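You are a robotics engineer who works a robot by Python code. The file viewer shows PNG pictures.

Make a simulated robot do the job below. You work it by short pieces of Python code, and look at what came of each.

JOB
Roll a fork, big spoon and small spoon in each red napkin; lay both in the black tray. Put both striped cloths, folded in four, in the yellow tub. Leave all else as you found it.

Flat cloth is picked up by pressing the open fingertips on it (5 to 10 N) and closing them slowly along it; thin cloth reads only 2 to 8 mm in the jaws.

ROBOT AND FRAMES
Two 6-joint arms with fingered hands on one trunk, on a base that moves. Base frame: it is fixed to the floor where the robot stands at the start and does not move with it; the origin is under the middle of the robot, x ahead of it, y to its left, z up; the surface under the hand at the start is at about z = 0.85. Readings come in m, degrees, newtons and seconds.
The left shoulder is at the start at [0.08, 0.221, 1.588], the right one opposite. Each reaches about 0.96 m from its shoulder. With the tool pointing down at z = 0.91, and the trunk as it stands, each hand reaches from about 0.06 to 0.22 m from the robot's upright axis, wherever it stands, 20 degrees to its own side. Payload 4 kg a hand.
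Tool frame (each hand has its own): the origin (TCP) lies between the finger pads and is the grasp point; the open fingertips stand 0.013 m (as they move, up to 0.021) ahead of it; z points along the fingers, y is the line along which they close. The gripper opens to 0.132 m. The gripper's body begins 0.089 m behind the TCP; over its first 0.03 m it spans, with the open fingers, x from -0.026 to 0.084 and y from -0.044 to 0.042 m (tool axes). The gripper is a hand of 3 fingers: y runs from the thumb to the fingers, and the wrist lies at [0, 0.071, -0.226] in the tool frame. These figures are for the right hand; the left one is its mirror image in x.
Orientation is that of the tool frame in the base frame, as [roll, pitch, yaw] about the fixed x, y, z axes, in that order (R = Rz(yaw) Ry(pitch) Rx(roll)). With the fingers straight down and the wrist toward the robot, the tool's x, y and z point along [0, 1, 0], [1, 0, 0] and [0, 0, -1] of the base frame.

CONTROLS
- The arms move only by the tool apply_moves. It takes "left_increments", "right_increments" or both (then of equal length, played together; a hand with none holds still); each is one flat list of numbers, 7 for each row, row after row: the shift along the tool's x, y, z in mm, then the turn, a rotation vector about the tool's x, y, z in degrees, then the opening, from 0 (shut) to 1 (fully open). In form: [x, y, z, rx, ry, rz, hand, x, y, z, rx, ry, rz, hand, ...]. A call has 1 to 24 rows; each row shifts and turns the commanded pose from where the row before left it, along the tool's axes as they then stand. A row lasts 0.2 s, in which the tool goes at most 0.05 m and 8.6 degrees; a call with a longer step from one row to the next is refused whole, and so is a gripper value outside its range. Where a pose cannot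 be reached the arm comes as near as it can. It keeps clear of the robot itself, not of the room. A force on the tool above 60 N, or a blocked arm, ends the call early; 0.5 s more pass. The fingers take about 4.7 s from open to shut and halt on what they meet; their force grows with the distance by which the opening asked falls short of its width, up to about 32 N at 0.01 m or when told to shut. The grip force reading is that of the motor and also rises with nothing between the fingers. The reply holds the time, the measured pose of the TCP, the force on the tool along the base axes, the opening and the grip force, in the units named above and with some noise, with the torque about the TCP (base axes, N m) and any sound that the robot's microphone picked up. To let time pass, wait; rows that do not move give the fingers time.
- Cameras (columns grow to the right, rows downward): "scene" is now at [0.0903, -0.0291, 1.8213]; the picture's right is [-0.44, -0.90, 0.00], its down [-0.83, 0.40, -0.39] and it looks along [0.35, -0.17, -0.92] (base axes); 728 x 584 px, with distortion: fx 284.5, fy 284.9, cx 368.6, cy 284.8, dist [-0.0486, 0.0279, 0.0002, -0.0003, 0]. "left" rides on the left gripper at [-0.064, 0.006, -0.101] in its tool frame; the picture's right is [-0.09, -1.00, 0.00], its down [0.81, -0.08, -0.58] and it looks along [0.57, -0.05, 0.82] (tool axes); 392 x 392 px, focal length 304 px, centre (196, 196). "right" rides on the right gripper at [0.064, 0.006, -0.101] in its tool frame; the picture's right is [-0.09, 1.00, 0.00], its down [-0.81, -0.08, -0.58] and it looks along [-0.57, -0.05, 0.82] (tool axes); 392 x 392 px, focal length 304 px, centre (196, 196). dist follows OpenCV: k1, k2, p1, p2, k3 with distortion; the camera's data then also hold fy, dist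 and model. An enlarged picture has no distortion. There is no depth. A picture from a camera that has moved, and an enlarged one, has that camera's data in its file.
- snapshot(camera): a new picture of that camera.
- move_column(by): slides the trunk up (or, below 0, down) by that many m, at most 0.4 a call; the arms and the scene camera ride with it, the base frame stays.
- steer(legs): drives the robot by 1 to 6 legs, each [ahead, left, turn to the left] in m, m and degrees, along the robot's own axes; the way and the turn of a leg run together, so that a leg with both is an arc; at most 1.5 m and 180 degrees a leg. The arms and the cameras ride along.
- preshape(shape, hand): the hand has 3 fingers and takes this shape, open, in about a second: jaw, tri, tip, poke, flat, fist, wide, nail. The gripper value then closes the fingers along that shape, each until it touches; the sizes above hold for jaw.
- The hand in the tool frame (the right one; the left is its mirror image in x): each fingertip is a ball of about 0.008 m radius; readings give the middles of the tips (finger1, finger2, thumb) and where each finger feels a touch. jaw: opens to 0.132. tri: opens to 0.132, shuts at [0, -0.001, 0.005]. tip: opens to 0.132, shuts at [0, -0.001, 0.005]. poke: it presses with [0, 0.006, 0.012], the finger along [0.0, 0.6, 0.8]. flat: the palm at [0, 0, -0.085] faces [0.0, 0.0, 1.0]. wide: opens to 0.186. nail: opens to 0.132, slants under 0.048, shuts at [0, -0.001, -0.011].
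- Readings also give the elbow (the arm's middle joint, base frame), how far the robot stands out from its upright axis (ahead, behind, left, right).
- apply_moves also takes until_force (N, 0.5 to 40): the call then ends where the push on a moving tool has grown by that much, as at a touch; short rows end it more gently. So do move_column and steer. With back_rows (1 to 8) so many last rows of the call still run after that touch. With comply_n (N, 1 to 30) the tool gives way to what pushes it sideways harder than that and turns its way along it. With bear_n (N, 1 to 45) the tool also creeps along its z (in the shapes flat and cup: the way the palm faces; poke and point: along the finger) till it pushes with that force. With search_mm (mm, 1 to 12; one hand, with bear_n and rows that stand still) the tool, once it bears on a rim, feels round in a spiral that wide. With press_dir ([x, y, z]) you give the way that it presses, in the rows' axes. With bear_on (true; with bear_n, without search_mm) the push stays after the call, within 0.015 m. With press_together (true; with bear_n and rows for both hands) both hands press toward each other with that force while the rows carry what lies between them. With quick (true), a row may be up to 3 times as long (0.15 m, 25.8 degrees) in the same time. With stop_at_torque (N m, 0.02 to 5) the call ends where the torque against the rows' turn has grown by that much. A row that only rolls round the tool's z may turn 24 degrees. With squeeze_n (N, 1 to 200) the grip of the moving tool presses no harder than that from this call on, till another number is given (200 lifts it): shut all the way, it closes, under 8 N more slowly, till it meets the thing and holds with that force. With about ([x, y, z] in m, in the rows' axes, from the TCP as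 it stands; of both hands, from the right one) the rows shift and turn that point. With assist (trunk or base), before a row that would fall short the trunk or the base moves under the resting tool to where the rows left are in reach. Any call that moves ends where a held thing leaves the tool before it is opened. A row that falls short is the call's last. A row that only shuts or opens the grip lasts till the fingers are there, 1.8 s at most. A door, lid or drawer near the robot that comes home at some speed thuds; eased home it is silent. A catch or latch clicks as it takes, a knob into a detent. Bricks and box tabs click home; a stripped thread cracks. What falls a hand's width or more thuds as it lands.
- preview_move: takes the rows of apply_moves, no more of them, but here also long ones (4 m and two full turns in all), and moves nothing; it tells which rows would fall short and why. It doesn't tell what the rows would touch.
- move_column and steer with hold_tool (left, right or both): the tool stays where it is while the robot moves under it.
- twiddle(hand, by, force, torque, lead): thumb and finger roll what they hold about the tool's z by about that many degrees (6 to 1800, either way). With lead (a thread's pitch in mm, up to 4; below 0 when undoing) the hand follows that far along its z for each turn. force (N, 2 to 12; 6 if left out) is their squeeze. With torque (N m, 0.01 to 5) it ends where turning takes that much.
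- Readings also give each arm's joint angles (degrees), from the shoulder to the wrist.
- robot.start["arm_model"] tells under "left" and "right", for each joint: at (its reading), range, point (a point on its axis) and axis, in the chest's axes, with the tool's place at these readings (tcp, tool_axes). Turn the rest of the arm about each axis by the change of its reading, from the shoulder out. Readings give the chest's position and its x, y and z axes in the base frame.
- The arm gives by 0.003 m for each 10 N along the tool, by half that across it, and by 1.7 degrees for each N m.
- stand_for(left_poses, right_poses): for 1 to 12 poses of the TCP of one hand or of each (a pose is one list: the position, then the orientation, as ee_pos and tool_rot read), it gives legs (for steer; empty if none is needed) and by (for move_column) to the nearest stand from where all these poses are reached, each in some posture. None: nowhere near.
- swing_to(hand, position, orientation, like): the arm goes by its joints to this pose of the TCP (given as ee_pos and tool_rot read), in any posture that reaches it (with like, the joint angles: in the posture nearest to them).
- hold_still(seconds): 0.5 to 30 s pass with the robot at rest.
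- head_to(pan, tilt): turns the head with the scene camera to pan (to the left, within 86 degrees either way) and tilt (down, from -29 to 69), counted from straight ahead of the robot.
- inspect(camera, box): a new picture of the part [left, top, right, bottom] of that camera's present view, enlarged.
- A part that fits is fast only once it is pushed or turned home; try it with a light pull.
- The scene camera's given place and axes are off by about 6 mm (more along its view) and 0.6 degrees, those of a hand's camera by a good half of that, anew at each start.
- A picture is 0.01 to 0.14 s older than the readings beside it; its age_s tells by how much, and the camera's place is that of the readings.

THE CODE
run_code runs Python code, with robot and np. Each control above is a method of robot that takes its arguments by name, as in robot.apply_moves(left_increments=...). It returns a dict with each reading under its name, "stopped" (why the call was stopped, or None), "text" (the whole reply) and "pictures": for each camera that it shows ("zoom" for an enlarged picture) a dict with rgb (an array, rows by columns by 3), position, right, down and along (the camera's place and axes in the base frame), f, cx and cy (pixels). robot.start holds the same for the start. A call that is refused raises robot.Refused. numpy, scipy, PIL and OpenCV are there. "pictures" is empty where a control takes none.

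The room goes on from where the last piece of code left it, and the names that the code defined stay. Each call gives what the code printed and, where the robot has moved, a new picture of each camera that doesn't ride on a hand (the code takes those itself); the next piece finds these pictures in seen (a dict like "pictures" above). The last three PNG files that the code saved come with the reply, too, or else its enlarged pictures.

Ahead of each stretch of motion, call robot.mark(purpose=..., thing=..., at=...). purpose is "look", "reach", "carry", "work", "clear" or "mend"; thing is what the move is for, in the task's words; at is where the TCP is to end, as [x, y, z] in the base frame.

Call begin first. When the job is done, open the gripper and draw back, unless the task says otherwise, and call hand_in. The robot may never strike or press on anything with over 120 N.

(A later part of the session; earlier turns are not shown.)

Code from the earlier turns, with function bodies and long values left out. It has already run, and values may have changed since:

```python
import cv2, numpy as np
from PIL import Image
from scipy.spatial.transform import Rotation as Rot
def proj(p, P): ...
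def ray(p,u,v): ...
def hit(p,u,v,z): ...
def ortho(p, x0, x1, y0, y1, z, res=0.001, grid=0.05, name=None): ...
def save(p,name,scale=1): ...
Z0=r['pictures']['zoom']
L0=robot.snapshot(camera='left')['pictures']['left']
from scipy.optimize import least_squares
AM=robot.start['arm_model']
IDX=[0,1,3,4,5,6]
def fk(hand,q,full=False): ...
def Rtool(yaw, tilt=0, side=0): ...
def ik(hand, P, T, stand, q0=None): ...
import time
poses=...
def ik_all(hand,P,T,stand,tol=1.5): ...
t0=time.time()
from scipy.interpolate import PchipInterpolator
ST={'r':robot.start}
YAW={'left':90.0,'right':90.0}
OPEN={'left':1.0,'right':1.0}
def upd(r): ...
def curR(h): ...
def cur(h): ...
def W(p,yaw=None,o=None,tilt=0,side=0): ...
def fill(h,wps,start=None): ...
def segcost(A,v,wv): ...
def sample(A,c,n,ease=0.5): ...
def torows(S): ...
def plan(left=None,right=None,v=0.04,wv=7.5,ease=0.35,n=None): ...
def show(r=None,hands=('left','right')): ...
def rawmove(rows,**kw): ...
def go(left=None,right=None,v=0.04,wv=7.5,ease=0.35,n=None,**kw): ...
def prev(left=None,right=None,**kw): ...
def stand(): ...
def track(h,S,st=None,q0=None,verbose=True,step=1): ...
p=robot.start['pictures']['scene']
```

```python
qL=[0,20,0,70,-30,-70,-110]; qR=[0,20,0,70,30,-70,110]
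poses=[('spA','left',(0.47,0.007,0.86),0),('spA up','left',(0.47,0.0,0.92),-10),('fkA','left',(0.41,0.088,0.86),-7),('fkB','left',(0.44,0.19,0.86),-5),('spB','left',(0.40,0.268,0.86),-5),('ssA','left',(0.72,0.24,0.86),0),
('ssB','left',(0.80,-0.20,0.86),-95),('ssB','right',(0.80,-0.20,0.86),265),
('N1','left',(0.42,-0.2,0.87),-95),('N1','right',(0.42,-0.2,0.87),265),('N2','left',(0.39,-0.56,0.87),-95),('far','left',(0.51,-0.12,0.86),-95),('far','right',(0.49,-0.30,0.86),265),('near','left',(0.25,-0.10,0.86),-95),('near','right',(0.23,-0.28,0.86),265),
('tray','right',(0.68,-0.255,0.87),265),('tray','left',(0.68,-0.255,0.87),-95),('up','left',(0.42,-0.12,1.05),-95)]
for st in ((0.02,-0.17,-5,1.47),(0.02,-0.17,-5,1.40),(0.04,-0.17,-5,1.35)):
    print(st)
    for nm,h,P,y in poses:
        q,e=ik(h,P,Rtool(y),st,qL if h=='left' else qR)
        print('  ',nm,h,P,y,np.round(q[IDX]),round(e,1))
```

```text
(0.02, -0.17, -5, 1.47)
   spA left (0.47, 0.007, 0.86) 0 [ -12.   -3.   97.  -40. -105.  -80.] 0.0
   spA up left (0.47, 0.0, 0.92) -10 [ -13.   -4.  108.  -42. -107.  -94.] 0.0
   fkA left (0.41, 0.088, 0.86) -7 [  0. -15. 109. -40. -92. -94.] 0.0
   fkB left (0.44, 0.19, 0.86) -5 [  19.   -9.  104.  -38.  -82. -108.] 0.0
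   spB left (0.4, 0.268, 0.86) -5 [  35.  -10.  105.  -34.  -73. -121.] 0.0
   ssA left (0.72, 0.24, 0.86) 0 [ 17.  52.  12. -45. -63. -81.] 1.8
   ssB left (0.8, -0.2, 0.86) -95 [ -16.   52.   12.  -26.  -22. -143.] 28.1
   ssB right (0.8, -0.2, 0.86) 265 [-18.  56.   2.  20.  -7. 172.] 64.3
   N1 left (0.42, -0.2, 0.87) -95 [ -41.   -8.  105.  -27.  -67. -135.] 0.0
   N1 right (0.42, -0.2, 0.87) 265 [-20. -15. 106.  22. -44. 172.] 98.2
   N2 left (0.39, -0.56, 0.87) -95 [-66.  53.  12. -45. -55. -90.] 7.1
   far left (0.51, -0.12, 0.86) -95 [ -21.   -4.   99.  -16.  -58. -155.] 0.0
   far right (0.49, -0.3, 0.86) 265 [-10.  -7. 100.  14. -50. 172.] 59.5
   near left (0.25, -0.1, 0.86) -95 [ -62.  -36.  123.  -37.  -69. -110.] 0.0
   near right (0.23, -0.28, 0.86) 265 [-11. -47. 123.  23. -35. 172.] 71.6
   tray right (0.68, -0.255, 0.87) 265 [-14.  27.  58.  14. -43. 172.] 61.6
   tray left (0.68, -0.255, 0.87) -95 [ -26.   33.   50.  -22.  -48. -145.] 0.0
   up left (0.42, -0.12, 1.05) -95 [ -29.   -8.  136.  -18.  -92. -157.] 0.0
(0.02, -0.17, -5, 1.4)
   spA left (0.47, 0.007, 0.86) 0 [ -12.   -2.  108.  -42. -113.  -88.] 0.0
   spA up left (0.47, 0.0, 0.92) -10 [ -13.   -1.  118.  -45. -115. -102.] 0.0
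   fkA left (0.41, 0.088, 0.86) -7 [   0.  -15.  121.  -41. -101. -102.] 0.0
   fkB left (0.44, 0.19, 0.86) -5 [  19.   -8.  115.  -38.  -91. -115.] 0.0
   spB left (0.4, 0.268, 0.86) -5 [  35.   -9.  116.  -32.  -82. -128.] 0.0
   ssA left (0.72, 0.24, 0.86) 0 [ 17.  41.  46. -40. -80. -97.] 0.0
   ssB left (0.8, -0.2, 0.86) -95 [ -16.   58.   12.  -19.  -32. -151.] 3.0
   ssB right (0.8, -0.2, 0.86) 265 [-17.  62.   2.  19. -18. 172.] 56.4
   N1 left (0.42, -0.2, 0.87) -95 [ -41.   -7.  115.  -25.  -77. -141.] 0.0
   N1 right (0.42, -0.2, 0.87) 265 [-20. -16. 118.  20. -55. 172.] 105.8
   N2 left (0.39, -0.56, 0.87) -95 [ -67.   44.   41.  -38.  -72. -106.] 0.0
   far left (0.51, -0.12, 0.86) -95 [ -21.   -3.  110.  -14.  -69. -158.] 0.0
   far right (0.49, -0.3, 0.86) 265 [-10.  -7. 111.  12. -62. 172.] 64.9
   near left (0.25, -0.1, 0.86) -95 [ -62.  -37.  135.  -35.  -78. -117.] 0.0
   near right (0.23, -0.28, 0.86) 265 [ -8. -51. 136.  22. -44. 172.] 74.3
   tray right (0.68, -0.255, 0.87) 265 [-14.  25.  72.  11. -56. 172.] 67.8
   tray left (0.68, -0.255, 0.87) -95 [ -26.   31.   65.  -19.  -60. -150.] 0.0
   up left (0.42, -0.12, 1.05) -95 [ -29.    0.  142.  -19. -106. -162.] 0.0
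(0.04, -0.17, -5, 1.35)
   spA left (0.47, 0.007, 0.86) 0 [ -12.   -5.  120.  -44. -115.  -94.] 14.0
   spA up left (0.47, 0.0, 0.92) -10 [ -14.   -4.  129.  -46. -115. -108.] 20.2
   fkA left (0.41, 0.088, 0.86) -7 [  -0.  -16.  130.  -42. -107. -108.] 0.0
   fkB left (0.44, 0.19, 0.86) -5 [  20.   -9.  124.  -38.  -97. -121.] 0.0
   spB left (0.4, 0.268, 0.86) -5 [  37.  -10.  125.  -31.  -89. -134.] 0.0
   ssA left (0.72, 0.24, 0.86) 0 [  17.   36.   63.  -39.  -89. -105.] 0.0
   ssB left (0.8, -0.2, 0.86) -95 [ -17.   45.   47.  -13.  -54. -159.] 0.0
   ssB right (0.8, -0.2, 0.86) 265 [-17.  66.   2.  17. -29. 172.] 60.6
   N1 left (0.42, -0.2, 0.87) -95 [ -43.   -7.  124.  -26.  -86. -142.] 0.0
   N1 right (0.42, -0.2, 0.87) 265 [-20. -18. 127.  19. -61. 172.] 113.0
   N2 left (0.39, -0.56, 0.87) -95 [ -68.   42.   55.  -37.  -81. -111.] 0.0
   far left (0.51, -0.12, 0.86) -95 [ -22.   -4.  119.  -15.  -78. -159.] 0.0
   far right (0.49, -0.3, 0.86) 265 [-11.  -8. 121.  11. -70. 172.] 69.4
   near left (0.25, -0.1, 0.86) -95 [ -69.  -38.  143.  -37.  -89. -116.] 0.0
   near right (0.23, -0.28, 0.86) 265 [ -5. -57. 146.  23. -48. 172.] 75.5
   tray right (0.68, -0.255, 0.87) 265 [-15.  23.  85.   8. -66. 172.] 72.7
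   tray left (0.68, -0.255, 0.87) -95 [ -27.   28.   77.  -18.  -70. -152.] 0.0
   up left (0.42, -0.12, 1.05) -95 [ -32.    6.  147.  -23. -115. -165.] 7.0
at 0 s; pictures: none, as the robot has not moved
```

```python
La=robot.inspect(camera='left', box=[170,230,360,360])['pictures']['zoom']
Lb=robot.inspect(camera='left', box=[190,40,392,230])['pictures']['zoom']
Zd=robot.inspect(camera='scene', box=[240,280,340,385])['pictures']['zoom']
save(La,'a.png',2);save(Lb,'b.png',2);save(Zd,'c.png')
print(La['rgb'].shape,Lb['rgb'].shape)
S,rows=plan(left=[W((0.54,0.01,0.945),35,0.6),W((0.47,0.007,0.93),0,0.25)],right=[W((0.44,-0.48,0.96),150,0.7),W((0.40,-0.42,1.0),215,0.4)])
track('left',S['left'],step=2); track('right',S['right'],step=2)
```

```text
(392, 392, 3) (392, 392, 3)
[ 0.554  0.012  0.953 90.     0.     0.   ] [ -21.   41.   29.   14. -108.   21.] 0.0
[ 0.554  0.012  0.953 80.926  0.     0.   ] [ -22.   43.   25.    9. -107.   13.] 0.0
[ 0.553  0.012  0.951 70.627  0.     0.   ] [ -24.   44.   23.    3. -107.    4.] 0.0
[ 0.55   0.011  0.95  58.555  0.     0.   ] [ -25.   43.   25.   -4. -108.   -6.] 0.0
[ 0.545  0.011  0.947 45.512  0.     0.   ] [ -27.   40.   30.  -12. -109.  -18.] 0.0
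[ 0.539  0.01   0.945 33.307  0.     0.   ] [ -29.   36.   37.  -19. -108.  -28.] 0.0
[ 0.528  0.009  0.941 22.585  0.     0.   ] [ -30.   31.   44.  -24. -108.  -38.] 0.0
[ 0.512  0.008  0.938 13.857  0.     0.   ] [ -32.   27.   51.  -28. -107.  -45.] 0.0
[0.496 0.008 0.935 7.506 0.    0.   ] [ -34.   23.   57.  -30. -106.  -51.] 0.0
[0.482 0.007 0.932 3.139 0.    0.   ] [ -35.   20.   61.  -32. -106.  -54.] 0.0
[ 0.47   0.007  0.93  -0.     0.     0.   ] [ -36.   18.   64.  -32. -105.  -56.] 0.0
[ 0.456 -0.506  0.952 90.     0.     0.   ] [  33.   26.   55.  -22. -115.  -36.] 0.0
[ 0.455 -0.504  0.952 98.407  0.     0.   ] [  32.   24.   58.  -27. -112.  -44.] 0.0
[  0.453  -0.501   0.953 108.378   0.      0.   ] [  31.   22.   62.  -31. -110.  -53.] 0.0
[  0.45   -0.496   0.954 120.878   0.      0.   ] [  29.   18.   67.  -35. -105.  -63.] 0.0
[  0.445  -0.488   0.957 135.907   0.      0.   ] [ 28.  14.  74. -39. -99. -76.] 0.0
[  0.439  -0.478   0.961 152.5     0.      0.   ] [ 27.   9.  81. -40. -91. -89.] 0.0
[  0.431  -0.467   0.967 169.093   0.      0.   ] [  26.    4.   89.  -39.  -82. -103.] 0.0
[  0.422  -0.453   0.976 184.122   0.      0.   ] [  26.   -1.   96.  -35.  -75. -117.] 0.0
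[  0.414  -0.441   0.985 196.622   0.      0.   ] [  26.   -5.  101.  -30.  -69. -129.] 0.0
[  0.407  -0.43    0.993 206.593   0.      0.   ] [  27.   -8.  105.  -25.  -66. -139.] 0.0
[  0.4   -0.42   1.   215.     0.     0.  ] [  27.  -11.  109.  -20.  -63. -149.] 0.0
at 0 s; pictures: a.png, b.png, c.png
```

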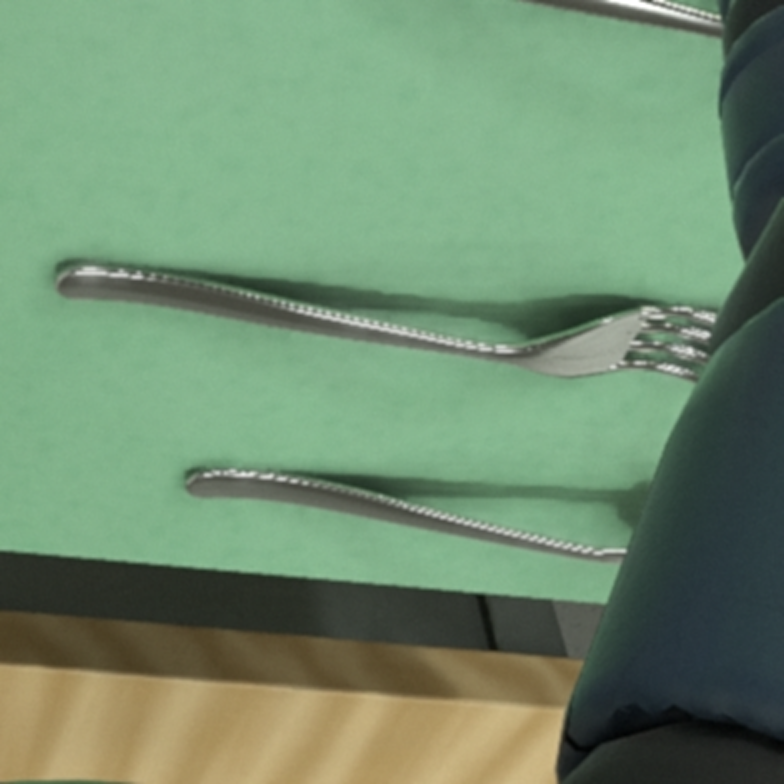

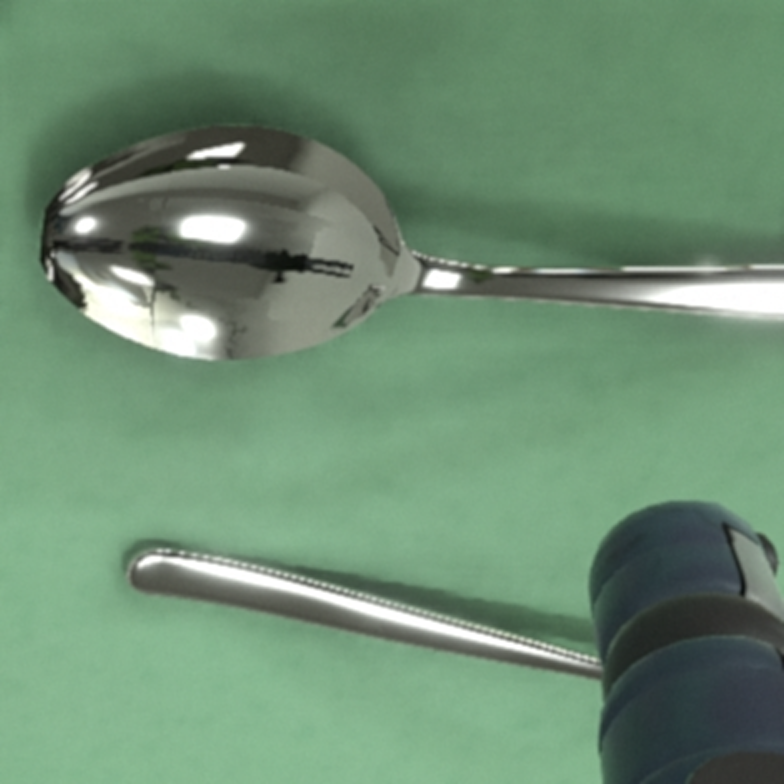

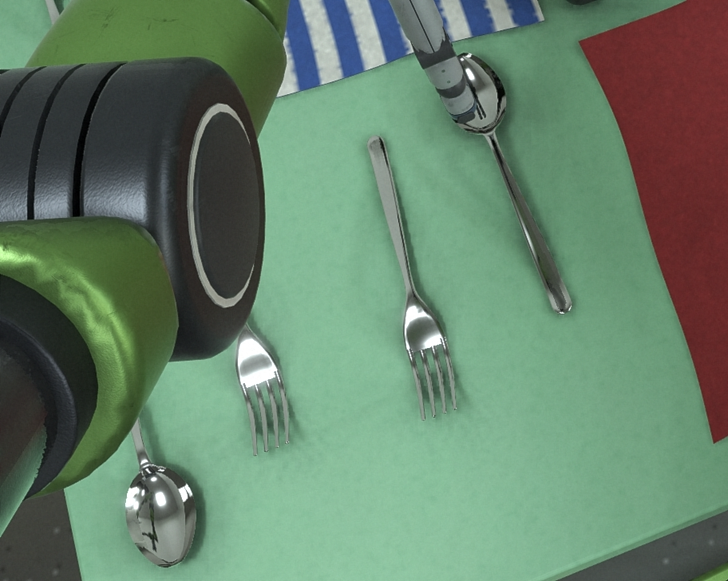

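```python
robot.mark(purpose='reach',thing='big spoon',at=[0.46,0.007,0.91])
r=go(left=[W((0.54,0.01,0.945),35,0.6),W((0.46,0.007,0.91),0,0.25)],right=[W((0.44,-0.48,0.96),150,0.7),W((0.40,-0.42,1.0),215,0.4)],wv=8)
show(r)
r=upd(robot.steer(legs=[[0.043,-0.17,-5]],hold_tool='left')); show(r)
```

```text
t 5.3 stopped: None | base [-0.0015, 0.0024, 0.1] chest z 1.5874
  left [0.4582 0.0084 0.911 ] [-0.1 -0.   0. ] w 0.0335 g 0.0 F [0.7, -0.2, 0.4] q [-36.9, 16.2, 0.0, 63.2, -32.0, -103.6, -54.0]
  right [ 0.3986 -0.4185  1.001 ] [215.   -0.1   0.2] w 0.053 g 0.0 F [0.8, -0.5, -0.4] q [26.5, -11.1, 0.0, 109.9, -20.2, -63.8, -148.3]
t 9.6 stopped: None | base [0.0368, -0.1733, -5.0] chest z 1.5874
  left [0.4578 0.0088 0.9109] [ 0.2 -0.  -0.2] w 0.0335 g 0.0 F [0.1, -0.6, 0.3] q [-12.6, -5.4, 0.0, 89.4, -38.0, -96.7, -72.5]
  right [ 0.3964 -0.6228  1.0014] [210.   -0.2   0.2] w 0.053 g 0.1 F [0.3, -0.4, -0.1] q [26.4, -11.0, 0.0, 109.9, -20.3, -63.8, -148.3]
at 10 s; pictures: scene
```

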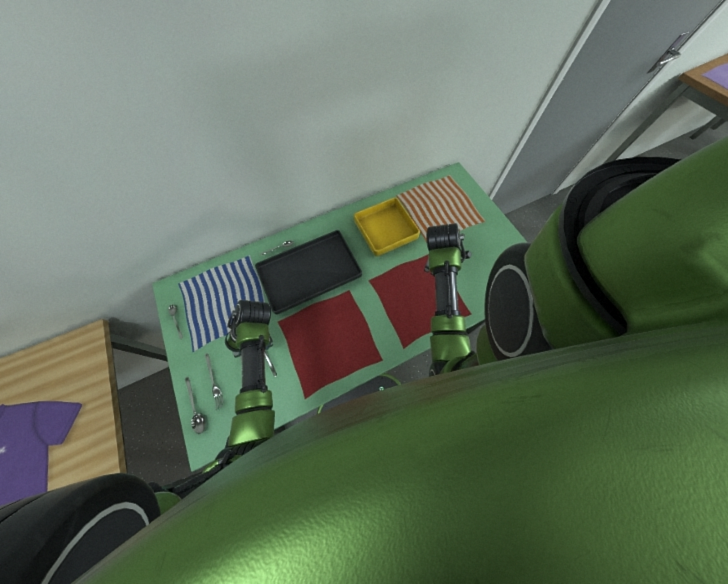

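```python
Z1=robot.inspect(camera='scene', box=[140,150,520,450])['pictures']['zoom']
Z1b=robot.inspect(camera='scene', box=[335,160,495,290])['pictures']['zoom']
Z1c=robot.inspect(camera='scene', box=[150,230,330,440])['pictures']['zoom']
L1=robot.snapshot(camera='left')['pictures']['left']
ortho(Z1,0.12,0.92,-1.12,0.36,0.85,res=0.001,name='o.png')
save(L1,'l.png',2); save(Z1b,'b.png')
print(ST['r']['left_fingertips'],ST['r']['right_fingertips'])
```

```text
[[-0.0118, 0.0251, 0.0054], [0.0127, 0.025, 0.0059], [0.0, -0.0257, 0.0038]] [[0.0121, 0.0352, 0.0043], [-0.0121, 0.036, 0.0056], [0.0003, -0.0354, 0.0036]]
at 10 s; pictures: o.png, l.png, b.png
```

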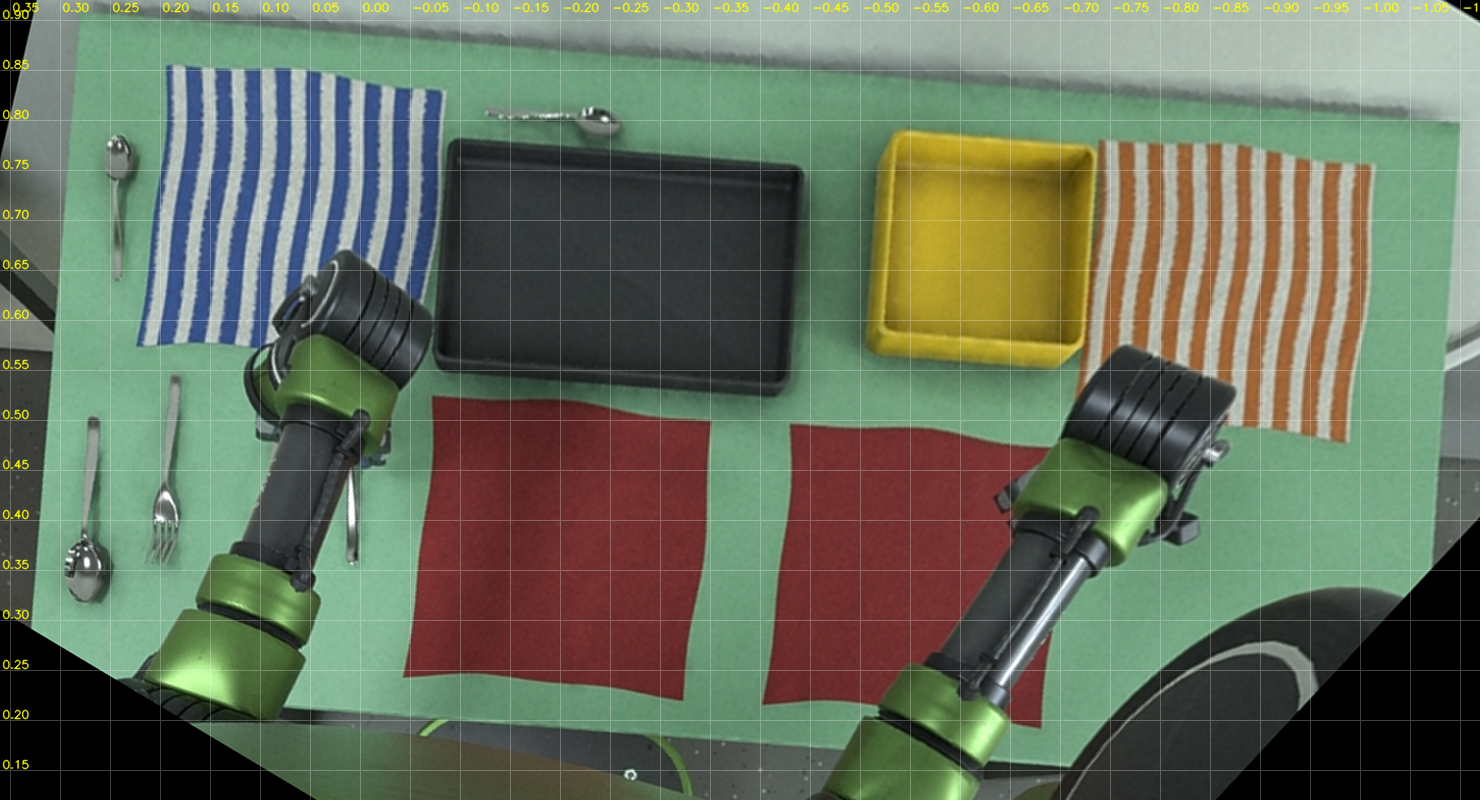

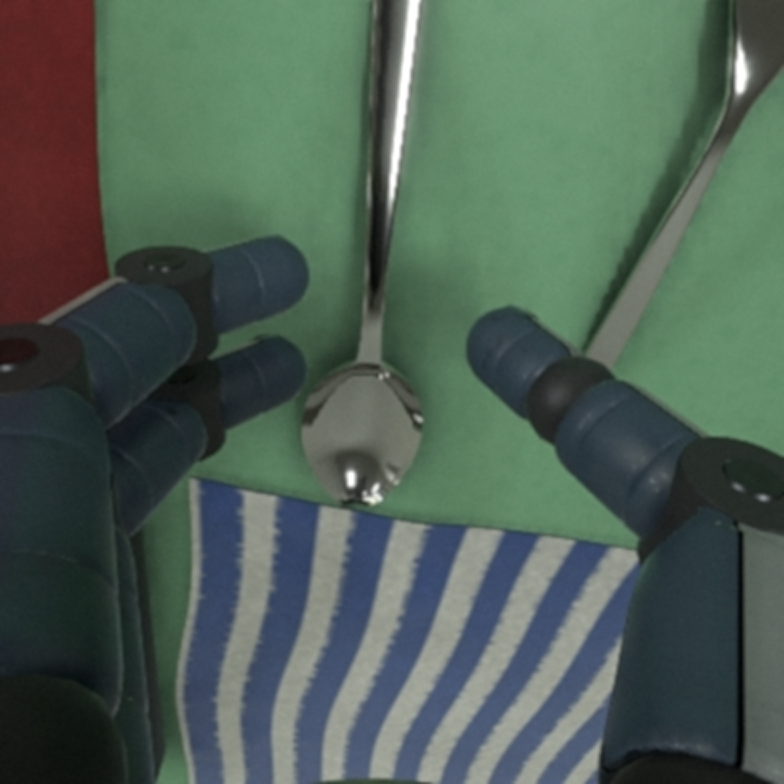

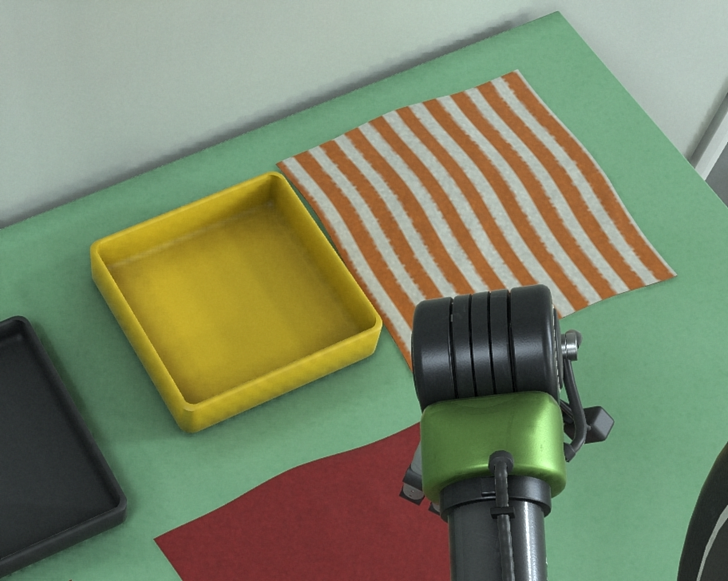

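```python
def tri(obs):
    A=np.zeros((3,3)); b=np.zeros(3)
    for p,u,v in obs:
        d=ray(p,u,v); d/=np.linalg.norm(d); M=np.eye(3)-np.outer(d,d); A+=M; b+=M@p['position']
    X=np.linalg.solve(A,b)
    return X,[np.round(proj(p,X)-[u,v],1) for p,u,v in obs]
print('neck',tri([(L0,596/2,208/2),(L1,370/2,362/2)]))
print('bowl tip',tri([(L0,403/2,195/2),(L1,357/2,505/2)]))
print('blue corner',hit(L1,190/2,478/2,0.851),hit(Z0,243,297,0.851))
print('forkA end',hit(L0,448/2,360/2,0.853))
# finger outline in tool frame
P0=np.array(ST['r']['left_ee_pos']); R0_=curR('left')
def totool(p,u,v,x):
    o=R0_.T@(p['position']-P0); d=R0_.T@ray(p,u,v); return o+d*(x-o[0])/d[0]
for nm,u,v,x in (('f tip',275,272,-0.012),('f dip',165,265,-0.021),('f pip',15,352,-0.022),('t tip',505,345,0),('t dip',568,395,-0.008),('t pip',755,480,-0.012)):
    print(nm,totool(L1,u/2,v/2,x))
for v in (330,250,150,50): print(hit(L1,{330:372,250:377,150:388,50:395}[v]/2,v/2,0.863))
ortho(L1,0.36,0.60,-0.1,0.14,0.858,res=0.0004,grid=0.02,name='l.png')
```

```text
neck (array([0.4887, 0.0063, 0.8604]), [array([ 0.1, -0.2]), array([0.2, 0.1])])
bowl tip (array([0.5506, 0.0074, 0.8585]), [array([ 0.7, -2.1]), array([1.7, 0.8])])
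blue corner [ 0.5497 -0.0542  0.851 ] [ 0.5462 -0.0577  0.851 ]
forkA end [0.5264 0.0726 0.853 ]
f tip [-0.012   0.0241  0.0136]
f dip [-0.021   0.0388 -0.0068]
f pip [-0.022   0.0476 -0.0373]
t tip [ 0.     -0.0254  0.0127]
t dip [-0.008  -0.0301 -0.0166]
t pip [-0.012  -0.0496 -0.0397]
[0.4764 0.0058 0.863 ]
[0.453  0.0052 0.863 ]
[0.4283 0.0058 0.863 ]
[0.4077 0.0054 0.863 ]
at 10 s; pictures: l.png
```

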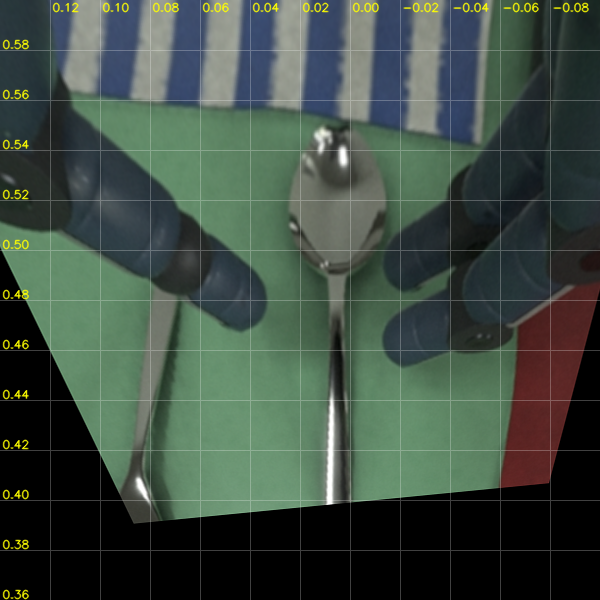

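```python
robot.mark(purpose='reach',thing='big spoon',at=[0.463,0.006,0.864])
r=go(left=[W((0.463,0.006,0.872),0,0.18)],v=0.02)
r=go(left=[W((0.463,0.006,0.858),0,0.18)],v=0.003,ease=0,until_force=3); show(r,['left']); print(r['text'])
```

```text
STOP: stopped in row 5 (left hand): the force on the tool changed by as much as was asked; the commanded pose now lies on the row's line, as far along as the tool got
t 12.1 stopped: stopped in row 5 (left hand): the force on the tool changed by as much as was asked; the commanded pose now lies on the row's line, as far along as the tool got | base [0.0369, -0.1732, -5.0] chest z 1.5874
  left [0.4636 0.0058 0.8647] [-0.1  0.1 -0. ] w 0.0245 g 0.1 F [-0.3, -0.3, 2.4] q [-12.8, -2.5, 0.0, 78.4, -37.7, -90.0, -67.6]
time_s: 12.1
left_ee_pos: [0.4636, 0.0058, 0.8647]
left_tool_rot: [179.9, 0.0, -0.1]
left_contact_force: [-0.3, -0.3, 2.4]
left_wrist_torque: [-0.01, -0.02, 0.01]
left_width: 0.0245
left_grasp_force: 0.1
left_shape: jaw
left_fingertips: [[-0.0118, 0.0202, 0.0048], [0.0116, 0.0201, 0.0047], [-0.0003, -0.0213, 0.0046]]
left_touch: [-, [0.0118, 0.0195, 0.0131], [0.0008, -0.0223, 0.0144]]
left_joint angles: [-12.8, -2.5, 0.0, 78.4, -37.7, -90.0, -67.6]
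left_elbow: [0.155, 0.034, 1.211]
right_ee_pos: [0.3966, -0.6232, 1.0011]
right_tool_rot: [-179.8, -0.2, -150.0]
right_contact_force: [0.0, -0.3, 0.2]
right_wrist_torque: [0.05, 0.0, 0.0]
right_width: 0.053
right_grasp_force: 0.1
right_shape: jaw
right_fingertips: [[0.0121, 0.0352, 0.0043], [-0.0121, 0.036, 0.0056], [0.0003, -0.0354, 0.0036]]
right_joint angles: [26.4, -11.0, 0.0, 109.9, -20.3, -63.8, -148.2]
right_elbow: [0.067, -0.381, 1.212]
left joints allow a turn about the tool's z of: [90.0, -260.0]
trunk travel left (down, up): [-0.84, 0.0]
robot x, y, heading: [0.0369, -0.1732, -5.0]
stands out: [0.47, 0.29, 0.31, 0.48]
chest position: [0.0376, -0.173, 1.5874]
chest axes: [[0.9962, -0.0869, -0.0014], [0.0869, 0.9962, 0.0004], [0.0014, -0.0006, 1.0]]
head pan, tilt: [-25.9, 66.6]
stopped in row 5 (left hand): the force on the tool changed by as much as was asked; the commanded pose now lies on the row's line, as far along as the tool got
at 12 s; pictures: scene
```

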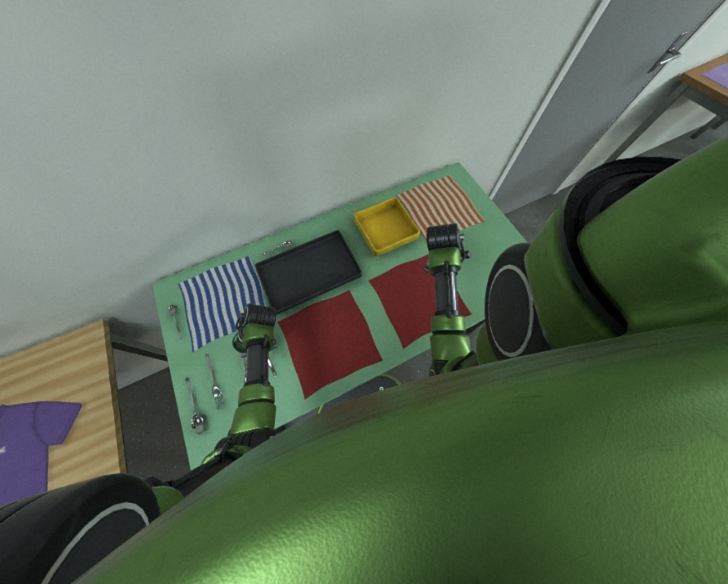

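```python
def row(h,d=(0,0,0),o=None,rot=(0,0,0)):
    # one row from a base-frame shift
    R=curR(h); return np.r_[R.T@np.array(d,float)*1000,rot,OPEN[h] if o is None else o]
def shut(h,squeeze=12,up=0.0):
    rows=[row(h,(0,0,up))] if up else []
    rows+=[row(h,o=0),row(h,o=0)]
    r=rawmove({h:np.array(rows)},squeeze_n=squeeze)
    print(h,'w',r[h+'_width'],'g',r[h+'_grasp_force'],'F',r[h+'_contact_force'],'touch',r.get(h+'_touch'),'tips',r[h+'_fingertips']); return r
def snap(c,name=None,scale=2):
    p=robot.snapshot(camera=c)['pictures'][c]
    if name: save(p,name,scale)
    return p
r=shut('left',12,0.001); show(r,['left'])
L=snap('left','l.png')
```

```text
left w 0.0 g 12.0 F [0.1, 0.0, 0.4] touch None tips [[-0.0123, 0.005, 0.004], [0.012, 0.0045, 0.0045], [-0.0008, -0.002, 0.0014]]
t 14.1 stopped: None | base [0.0369, -0.1732, -5.0] chest z 1.5874
  left [0.463  0.0053 0.8659] [-0.1  0.1 -0. ] w 0.0 g 12.0 F [0.1, 0.0, 0.4] q [-12.9, -2.6, 0.0, 78.7, -37.7, -90.3, -67.6]
at 14 s; pictures: scene, l.png
```

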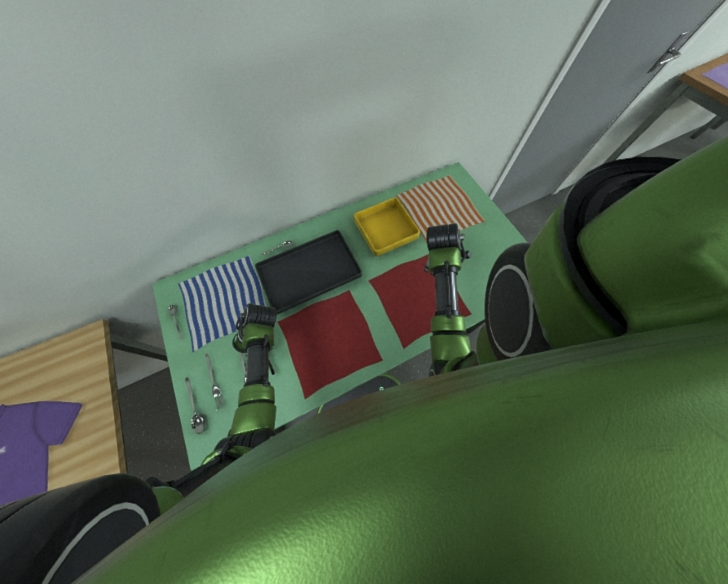

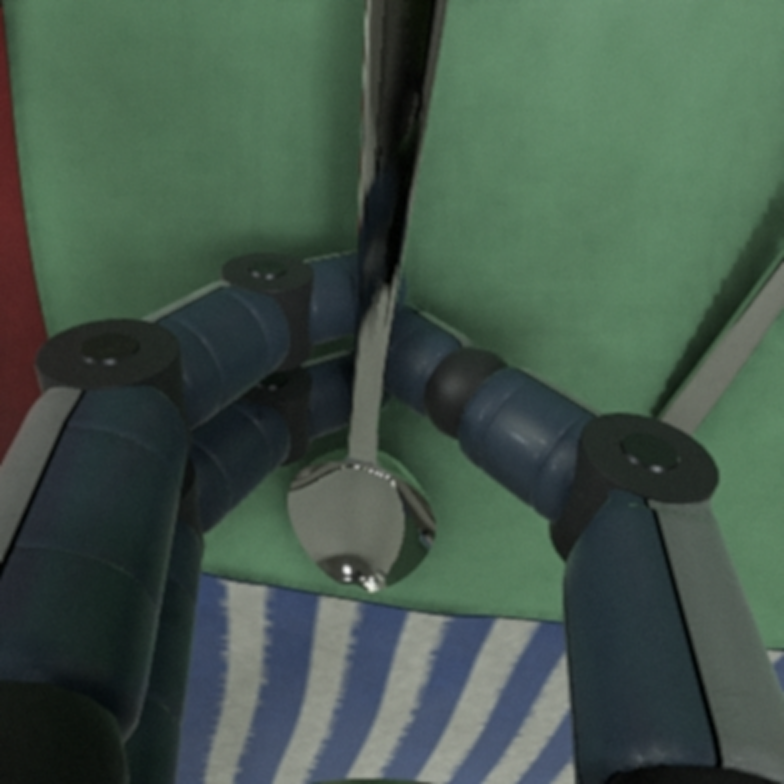

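```python
robot.mark(purpose='mend',thing='big spoon',at=[0.457,0.006,0.870])
r=rawmove({'left':np.array([row('left',o=0.17),row('left',o=0.17)])}); show(r,['left'])
L2=snap('left','l.png')
print('neck',tri([(L0,596/2,208/2),(L1,370/2,362/2)]))
```

```text
t 15.2 stopped: None | base [0.0369, -0.1732, -5.0] chest z 1.5874
  left [0.463  0.0053 0.866 ] [-0.1  0.1 -0. ] w 0.022 g 0.1 F [0.1, 0.0, 0.1] q [-12.9, -2.6, 0.0, 78.8, -37.7, -90.3, -67.6]
neck (array([0.4887, 0.0063, 0.8604]), [array([ 0.1, -0.2]), array([0.2, 0.1])])
at 15 s; pictures: scene, l.png
```

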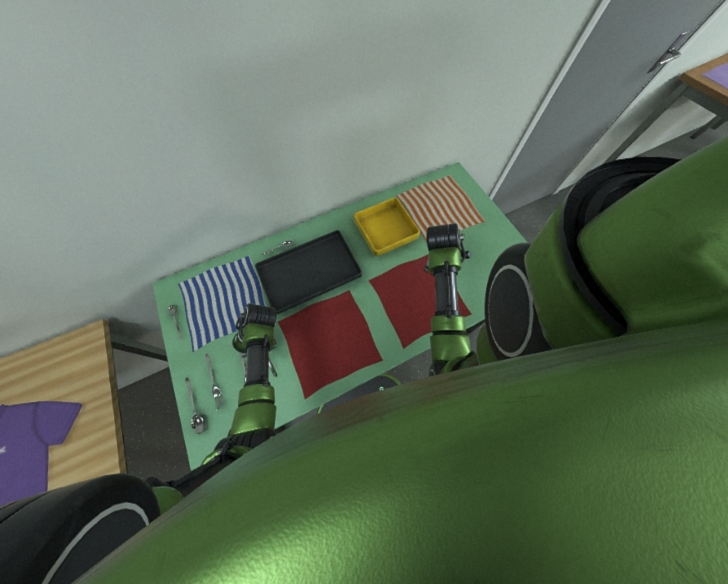

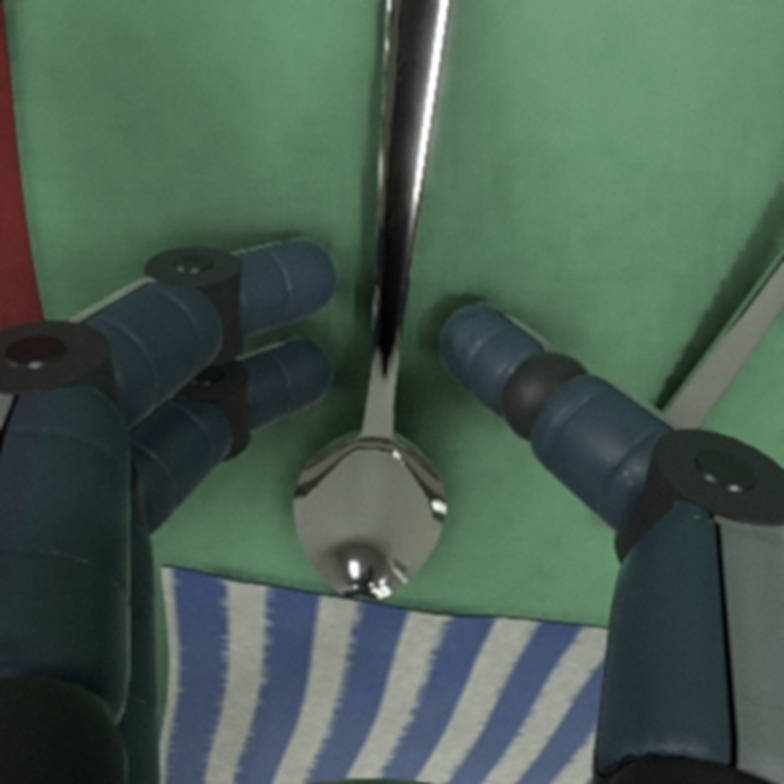

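```python
print('neck L1-L2',tri([(L1,370/2,362/2),(L2,377/2,437/2)]))
print('blue corner L1-L2',tri([(L1,190/2,478/2),(L2,162/2,567/2)]))
ortho(Z1c,0.30,0.58,0.14,0.32,0.8515,res=0.0003,grid=0.02,name='a.png')
ortho(La,0.30,0.58,0.14,0.32,0.8515,res=0.0003,grid=0.02,name='b.png')
a=np.array(Image.open('a.png'));b=np.array(Image.open('b.png'))
import os; os.remove('b.png')
Image.fromarray(np.hstack([a,b])).save('a.png')
print(Z1c['position'],La['position'])
```

```text
neck L1-L2 (array([0.4998, 0.006 , 0.8427]), [array([-0.7,  0. ]), array([ 0.9, -0.1])])
blue corner L1-L2 (array([ 0.5556, -0.0564,  0.8449]), [array([-0.1, -0. ]), array([0.1, 0. ])])
[ 0.1201 -0.2062  1.8214] [ 0.56   -0.0514  1.0543]
at 15 s; pictures: a.png
```

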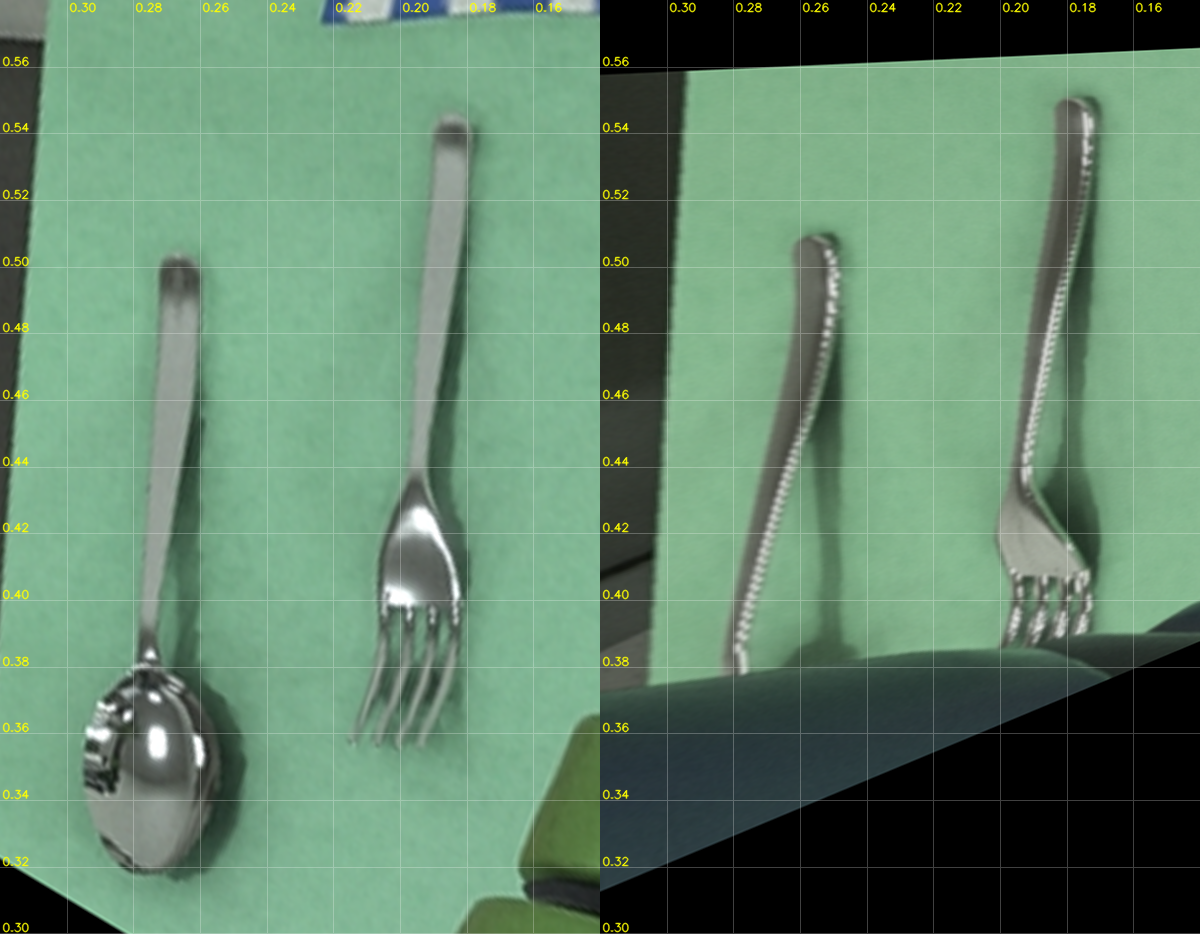

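```python
j=hit(L2,377/2,437/2,0.8604); print(j, hit(L2,392/2,300/2,0.865), hit(L2,420/2,10/2,0.858))
r=go(left=[W((j[0]-0.038,0.0052,0.8685),0,0.17)],v=0.01)
r=shut('left',10); show(r,['left'])
L=snap('left','l.png')
```

```text
[0.4854 0.0048 0.8604] [0.4488 0.0048 0.865 ] [0.4035 0.0049 0.858 ]
left w 0.0034 g 10.0 F [0.9, -0.2, 0.5] touch [[-0.0104, 0.0053, 0.0064], [0.0108, 0.0026, 0.0041], [-0.0008, -0.0043, 0.0054]] tips [[-0.0116, 0.0099, 0.0046], [0.0121, 0.0091, 0.0064], [-0.0009, -0.0097, 0.0036]]
t 17.6 stopped: None | base [0.0369, -0.1732, -5.0] chest z 1.5874
  left [0.4477 0.0059 0.8682] [-0.1  0.1 -0.1] w 0.0034 g 10.0 F [0.9, -0.2, 0.5] q [-13.6, -5.0, 0.0, 81.6, -37.5, -91.1, -67.4]
at 18 s; pictures: scene, l.png
```

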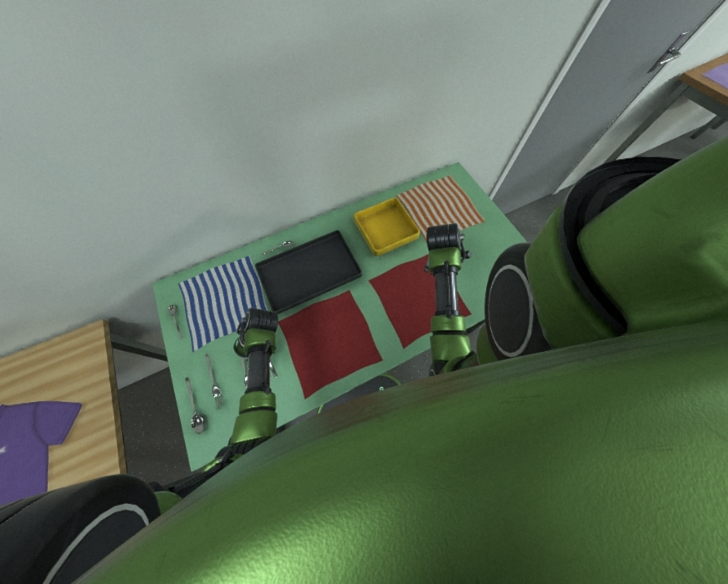

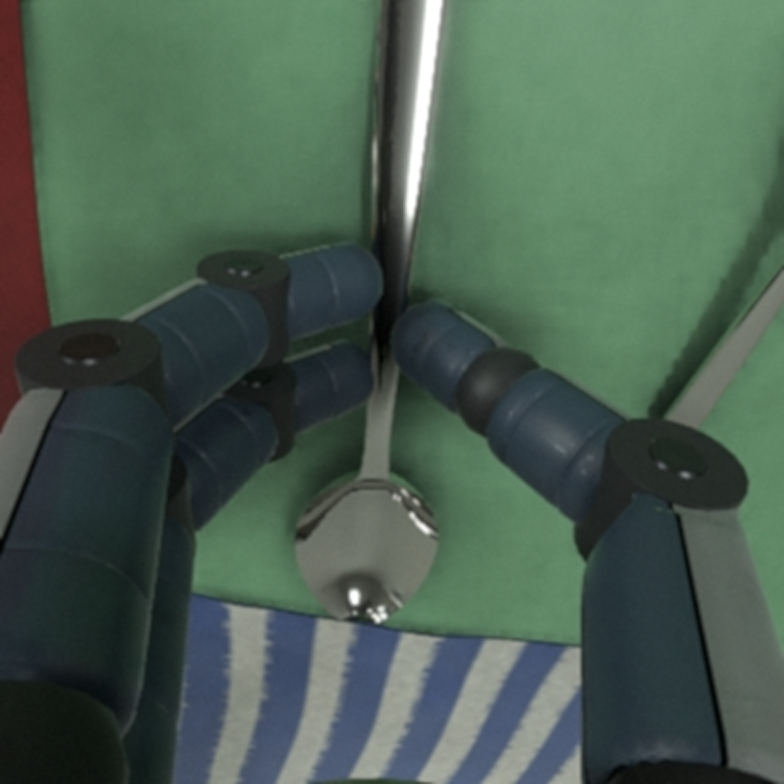

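```python
def frame(c,ang):
    u=np.array([np.cos(np.radians(ang)),np.sin(np.radians(ang)),0]); w=np.array([-u[1],u[0],0]); c=np.array([c[0],c[1],0.])
    return lambda a,b,z: c+a*u+b*w+np.array([0,0,z])
N1=frame((0.4254,-0.203),-5.3)   # a: away from robot, b: to the left, origin on the cutlery line
t=N1(-0.003,-0.006,0.871)
robot.mark(purpose='carry',thing='big spoon',at=t.tolist())
c=cur('left')
r=go(left=[W((c[0],c[1]-0.003,0.90),-3),W((0.44,-0.10,0.925),-50),W((t[0],t[1],0.90),-90),W((t[0],t[1],0.878),-92.6)],v=0.025)
show(r,['left'])
L=snap('left','l.png')
```

```text
STOP: stopped in row 4 (left hand): the held thing left the tool; the commanded pose is now the measured one
t 18.7 stopped: stopped in row 4 (left hand): the held thing left the tool; the commanded pose is now the measured one | base [0.0369, -0.1732, -5.0] chest z 1.5874
  left [0.4472 0.0012 0.901 ] [-3.7 -0.3  0.1] w 0.0015 g 4.4 F [0.3, 0.1, -0.4] q [-14.9, -7.0, 0.0, 89.2, -38.6, -94.2, -72.4]
at 19 s; pictures: scene, l.png
```

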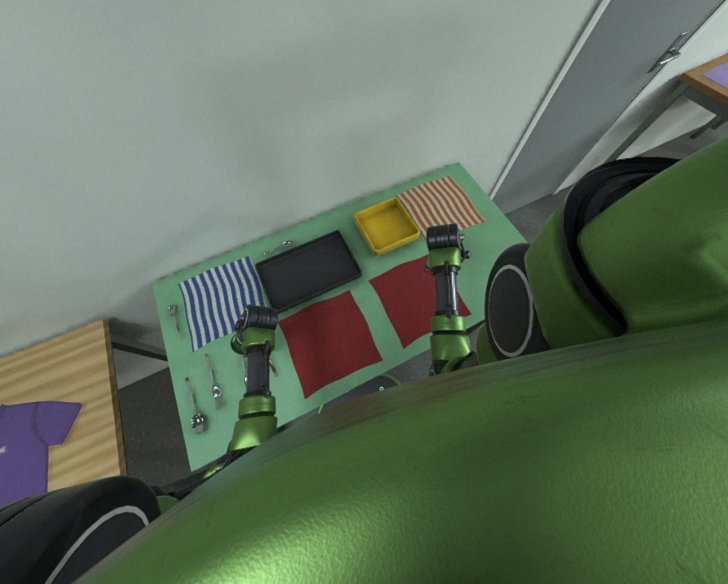

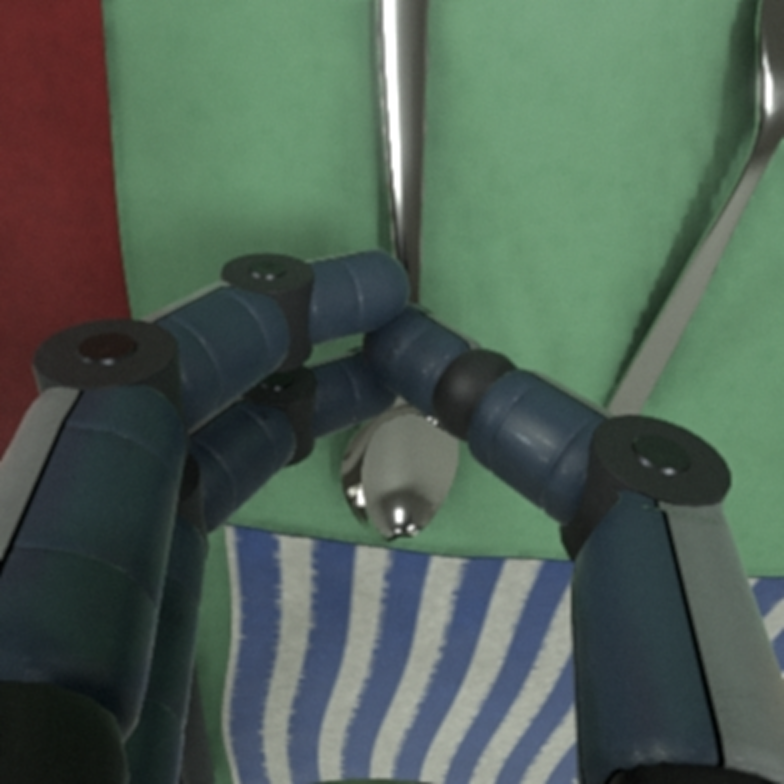

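```python
robot.mark(purpose='mend',thing='big spoon',at=[0.516,0.004,0.866])
r=go(left=[W((0.505,0.004,0.895),0,0.42)],v=0.008)
show(r,['left'])
L3=snap('left','l.png')
ortho(L3,0.42,0.60,-0.08,0.10,0.861,res=0.0003,grid=0.01,name='a.png')
```

```text
t 20.8 stopped: None | base [0.0369, -0.1732, -5.0] chest z 1.5874
  left [0.5048 0.0044 0.8945] [-0.  -0.2 -0.1] w 0.0546 g 0.1 F [-0.6, -0.5, 0.0] q [-11.3, 2.3, 0.0, 78.2, -38.4, -93.0, -71.5]
at 21 s; pictures: scene, l.png, a.png
```

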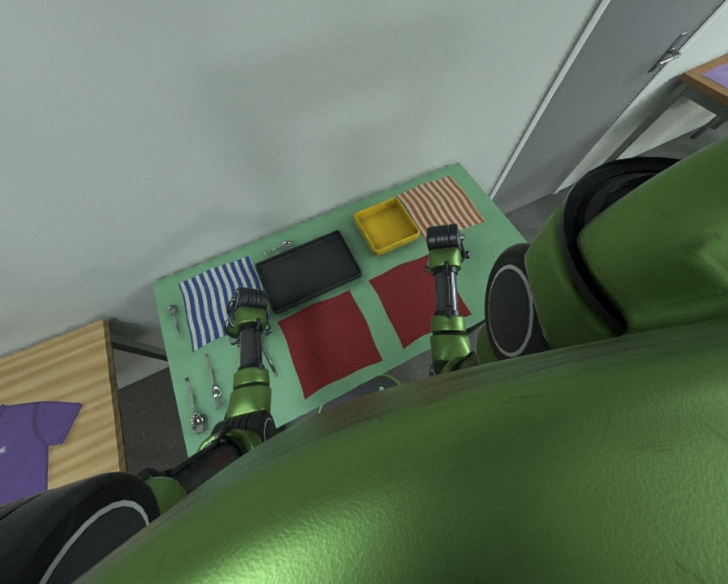

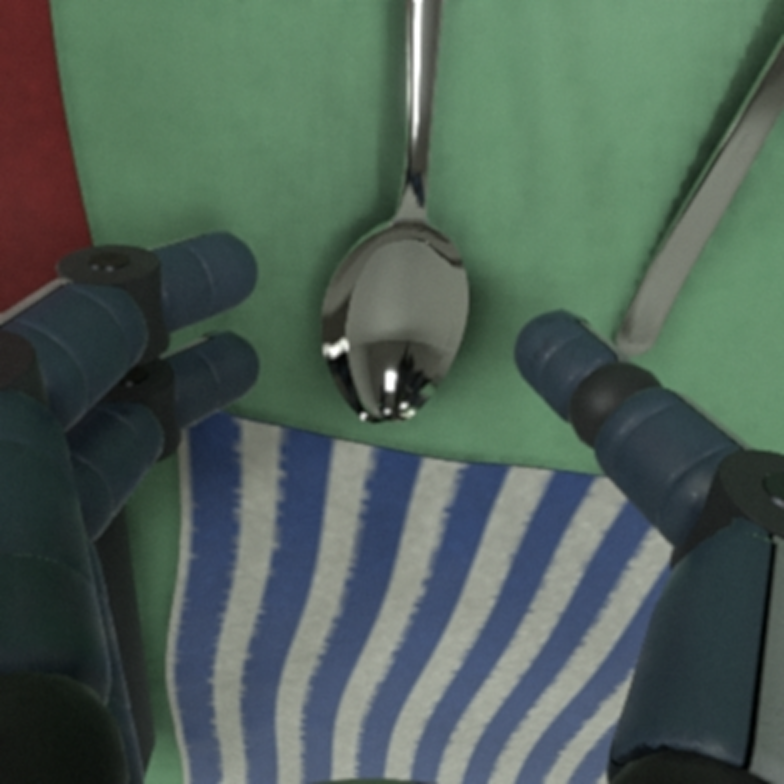

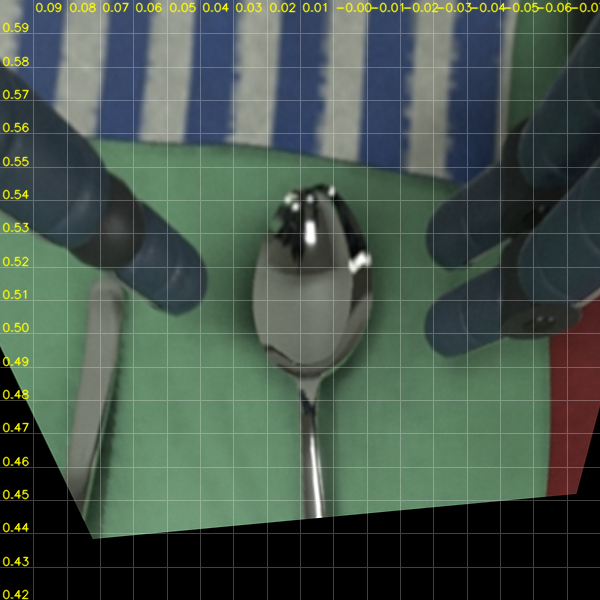

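```python
r=go(left=[W((0.512,0.0065,0.880),1,0.38),W((0.512,0.0065,0.8655),1,0.36)],v=0.01)
r=shut('left',6); show(r,['left'])
L=snap('left','l.png')
```

```text
STOP: stopped in row 2 (left hand): the held thing left the tool; the commanded pose is now the measured one
left w 0.0124 g 0.1 F [0.5, -0.1, 0.5] touch None tips [[-0.0118, 0.0052, 0.005], [0.0122, 0.0158, 0.005], [0.0003, -0.0172, 0.0049]]
t 24.8 stopped: stopped in row 2 (left hand): the held thing left the tool; the commanded pose is now the measured one | base [0.0369, -0.1732, -5.0] chest z 1.5874
  left [0.5125 0.0065 0.8663] [ 1.2 -0.   0.3] w 0.0124 g 0.1 F [0.5, -0.1, 0.5] q [-10.5, 4.9, 0.0, 70.2, -38.1, -88.6, -67.5]
at 25 s; pictures: scene, l.png
```

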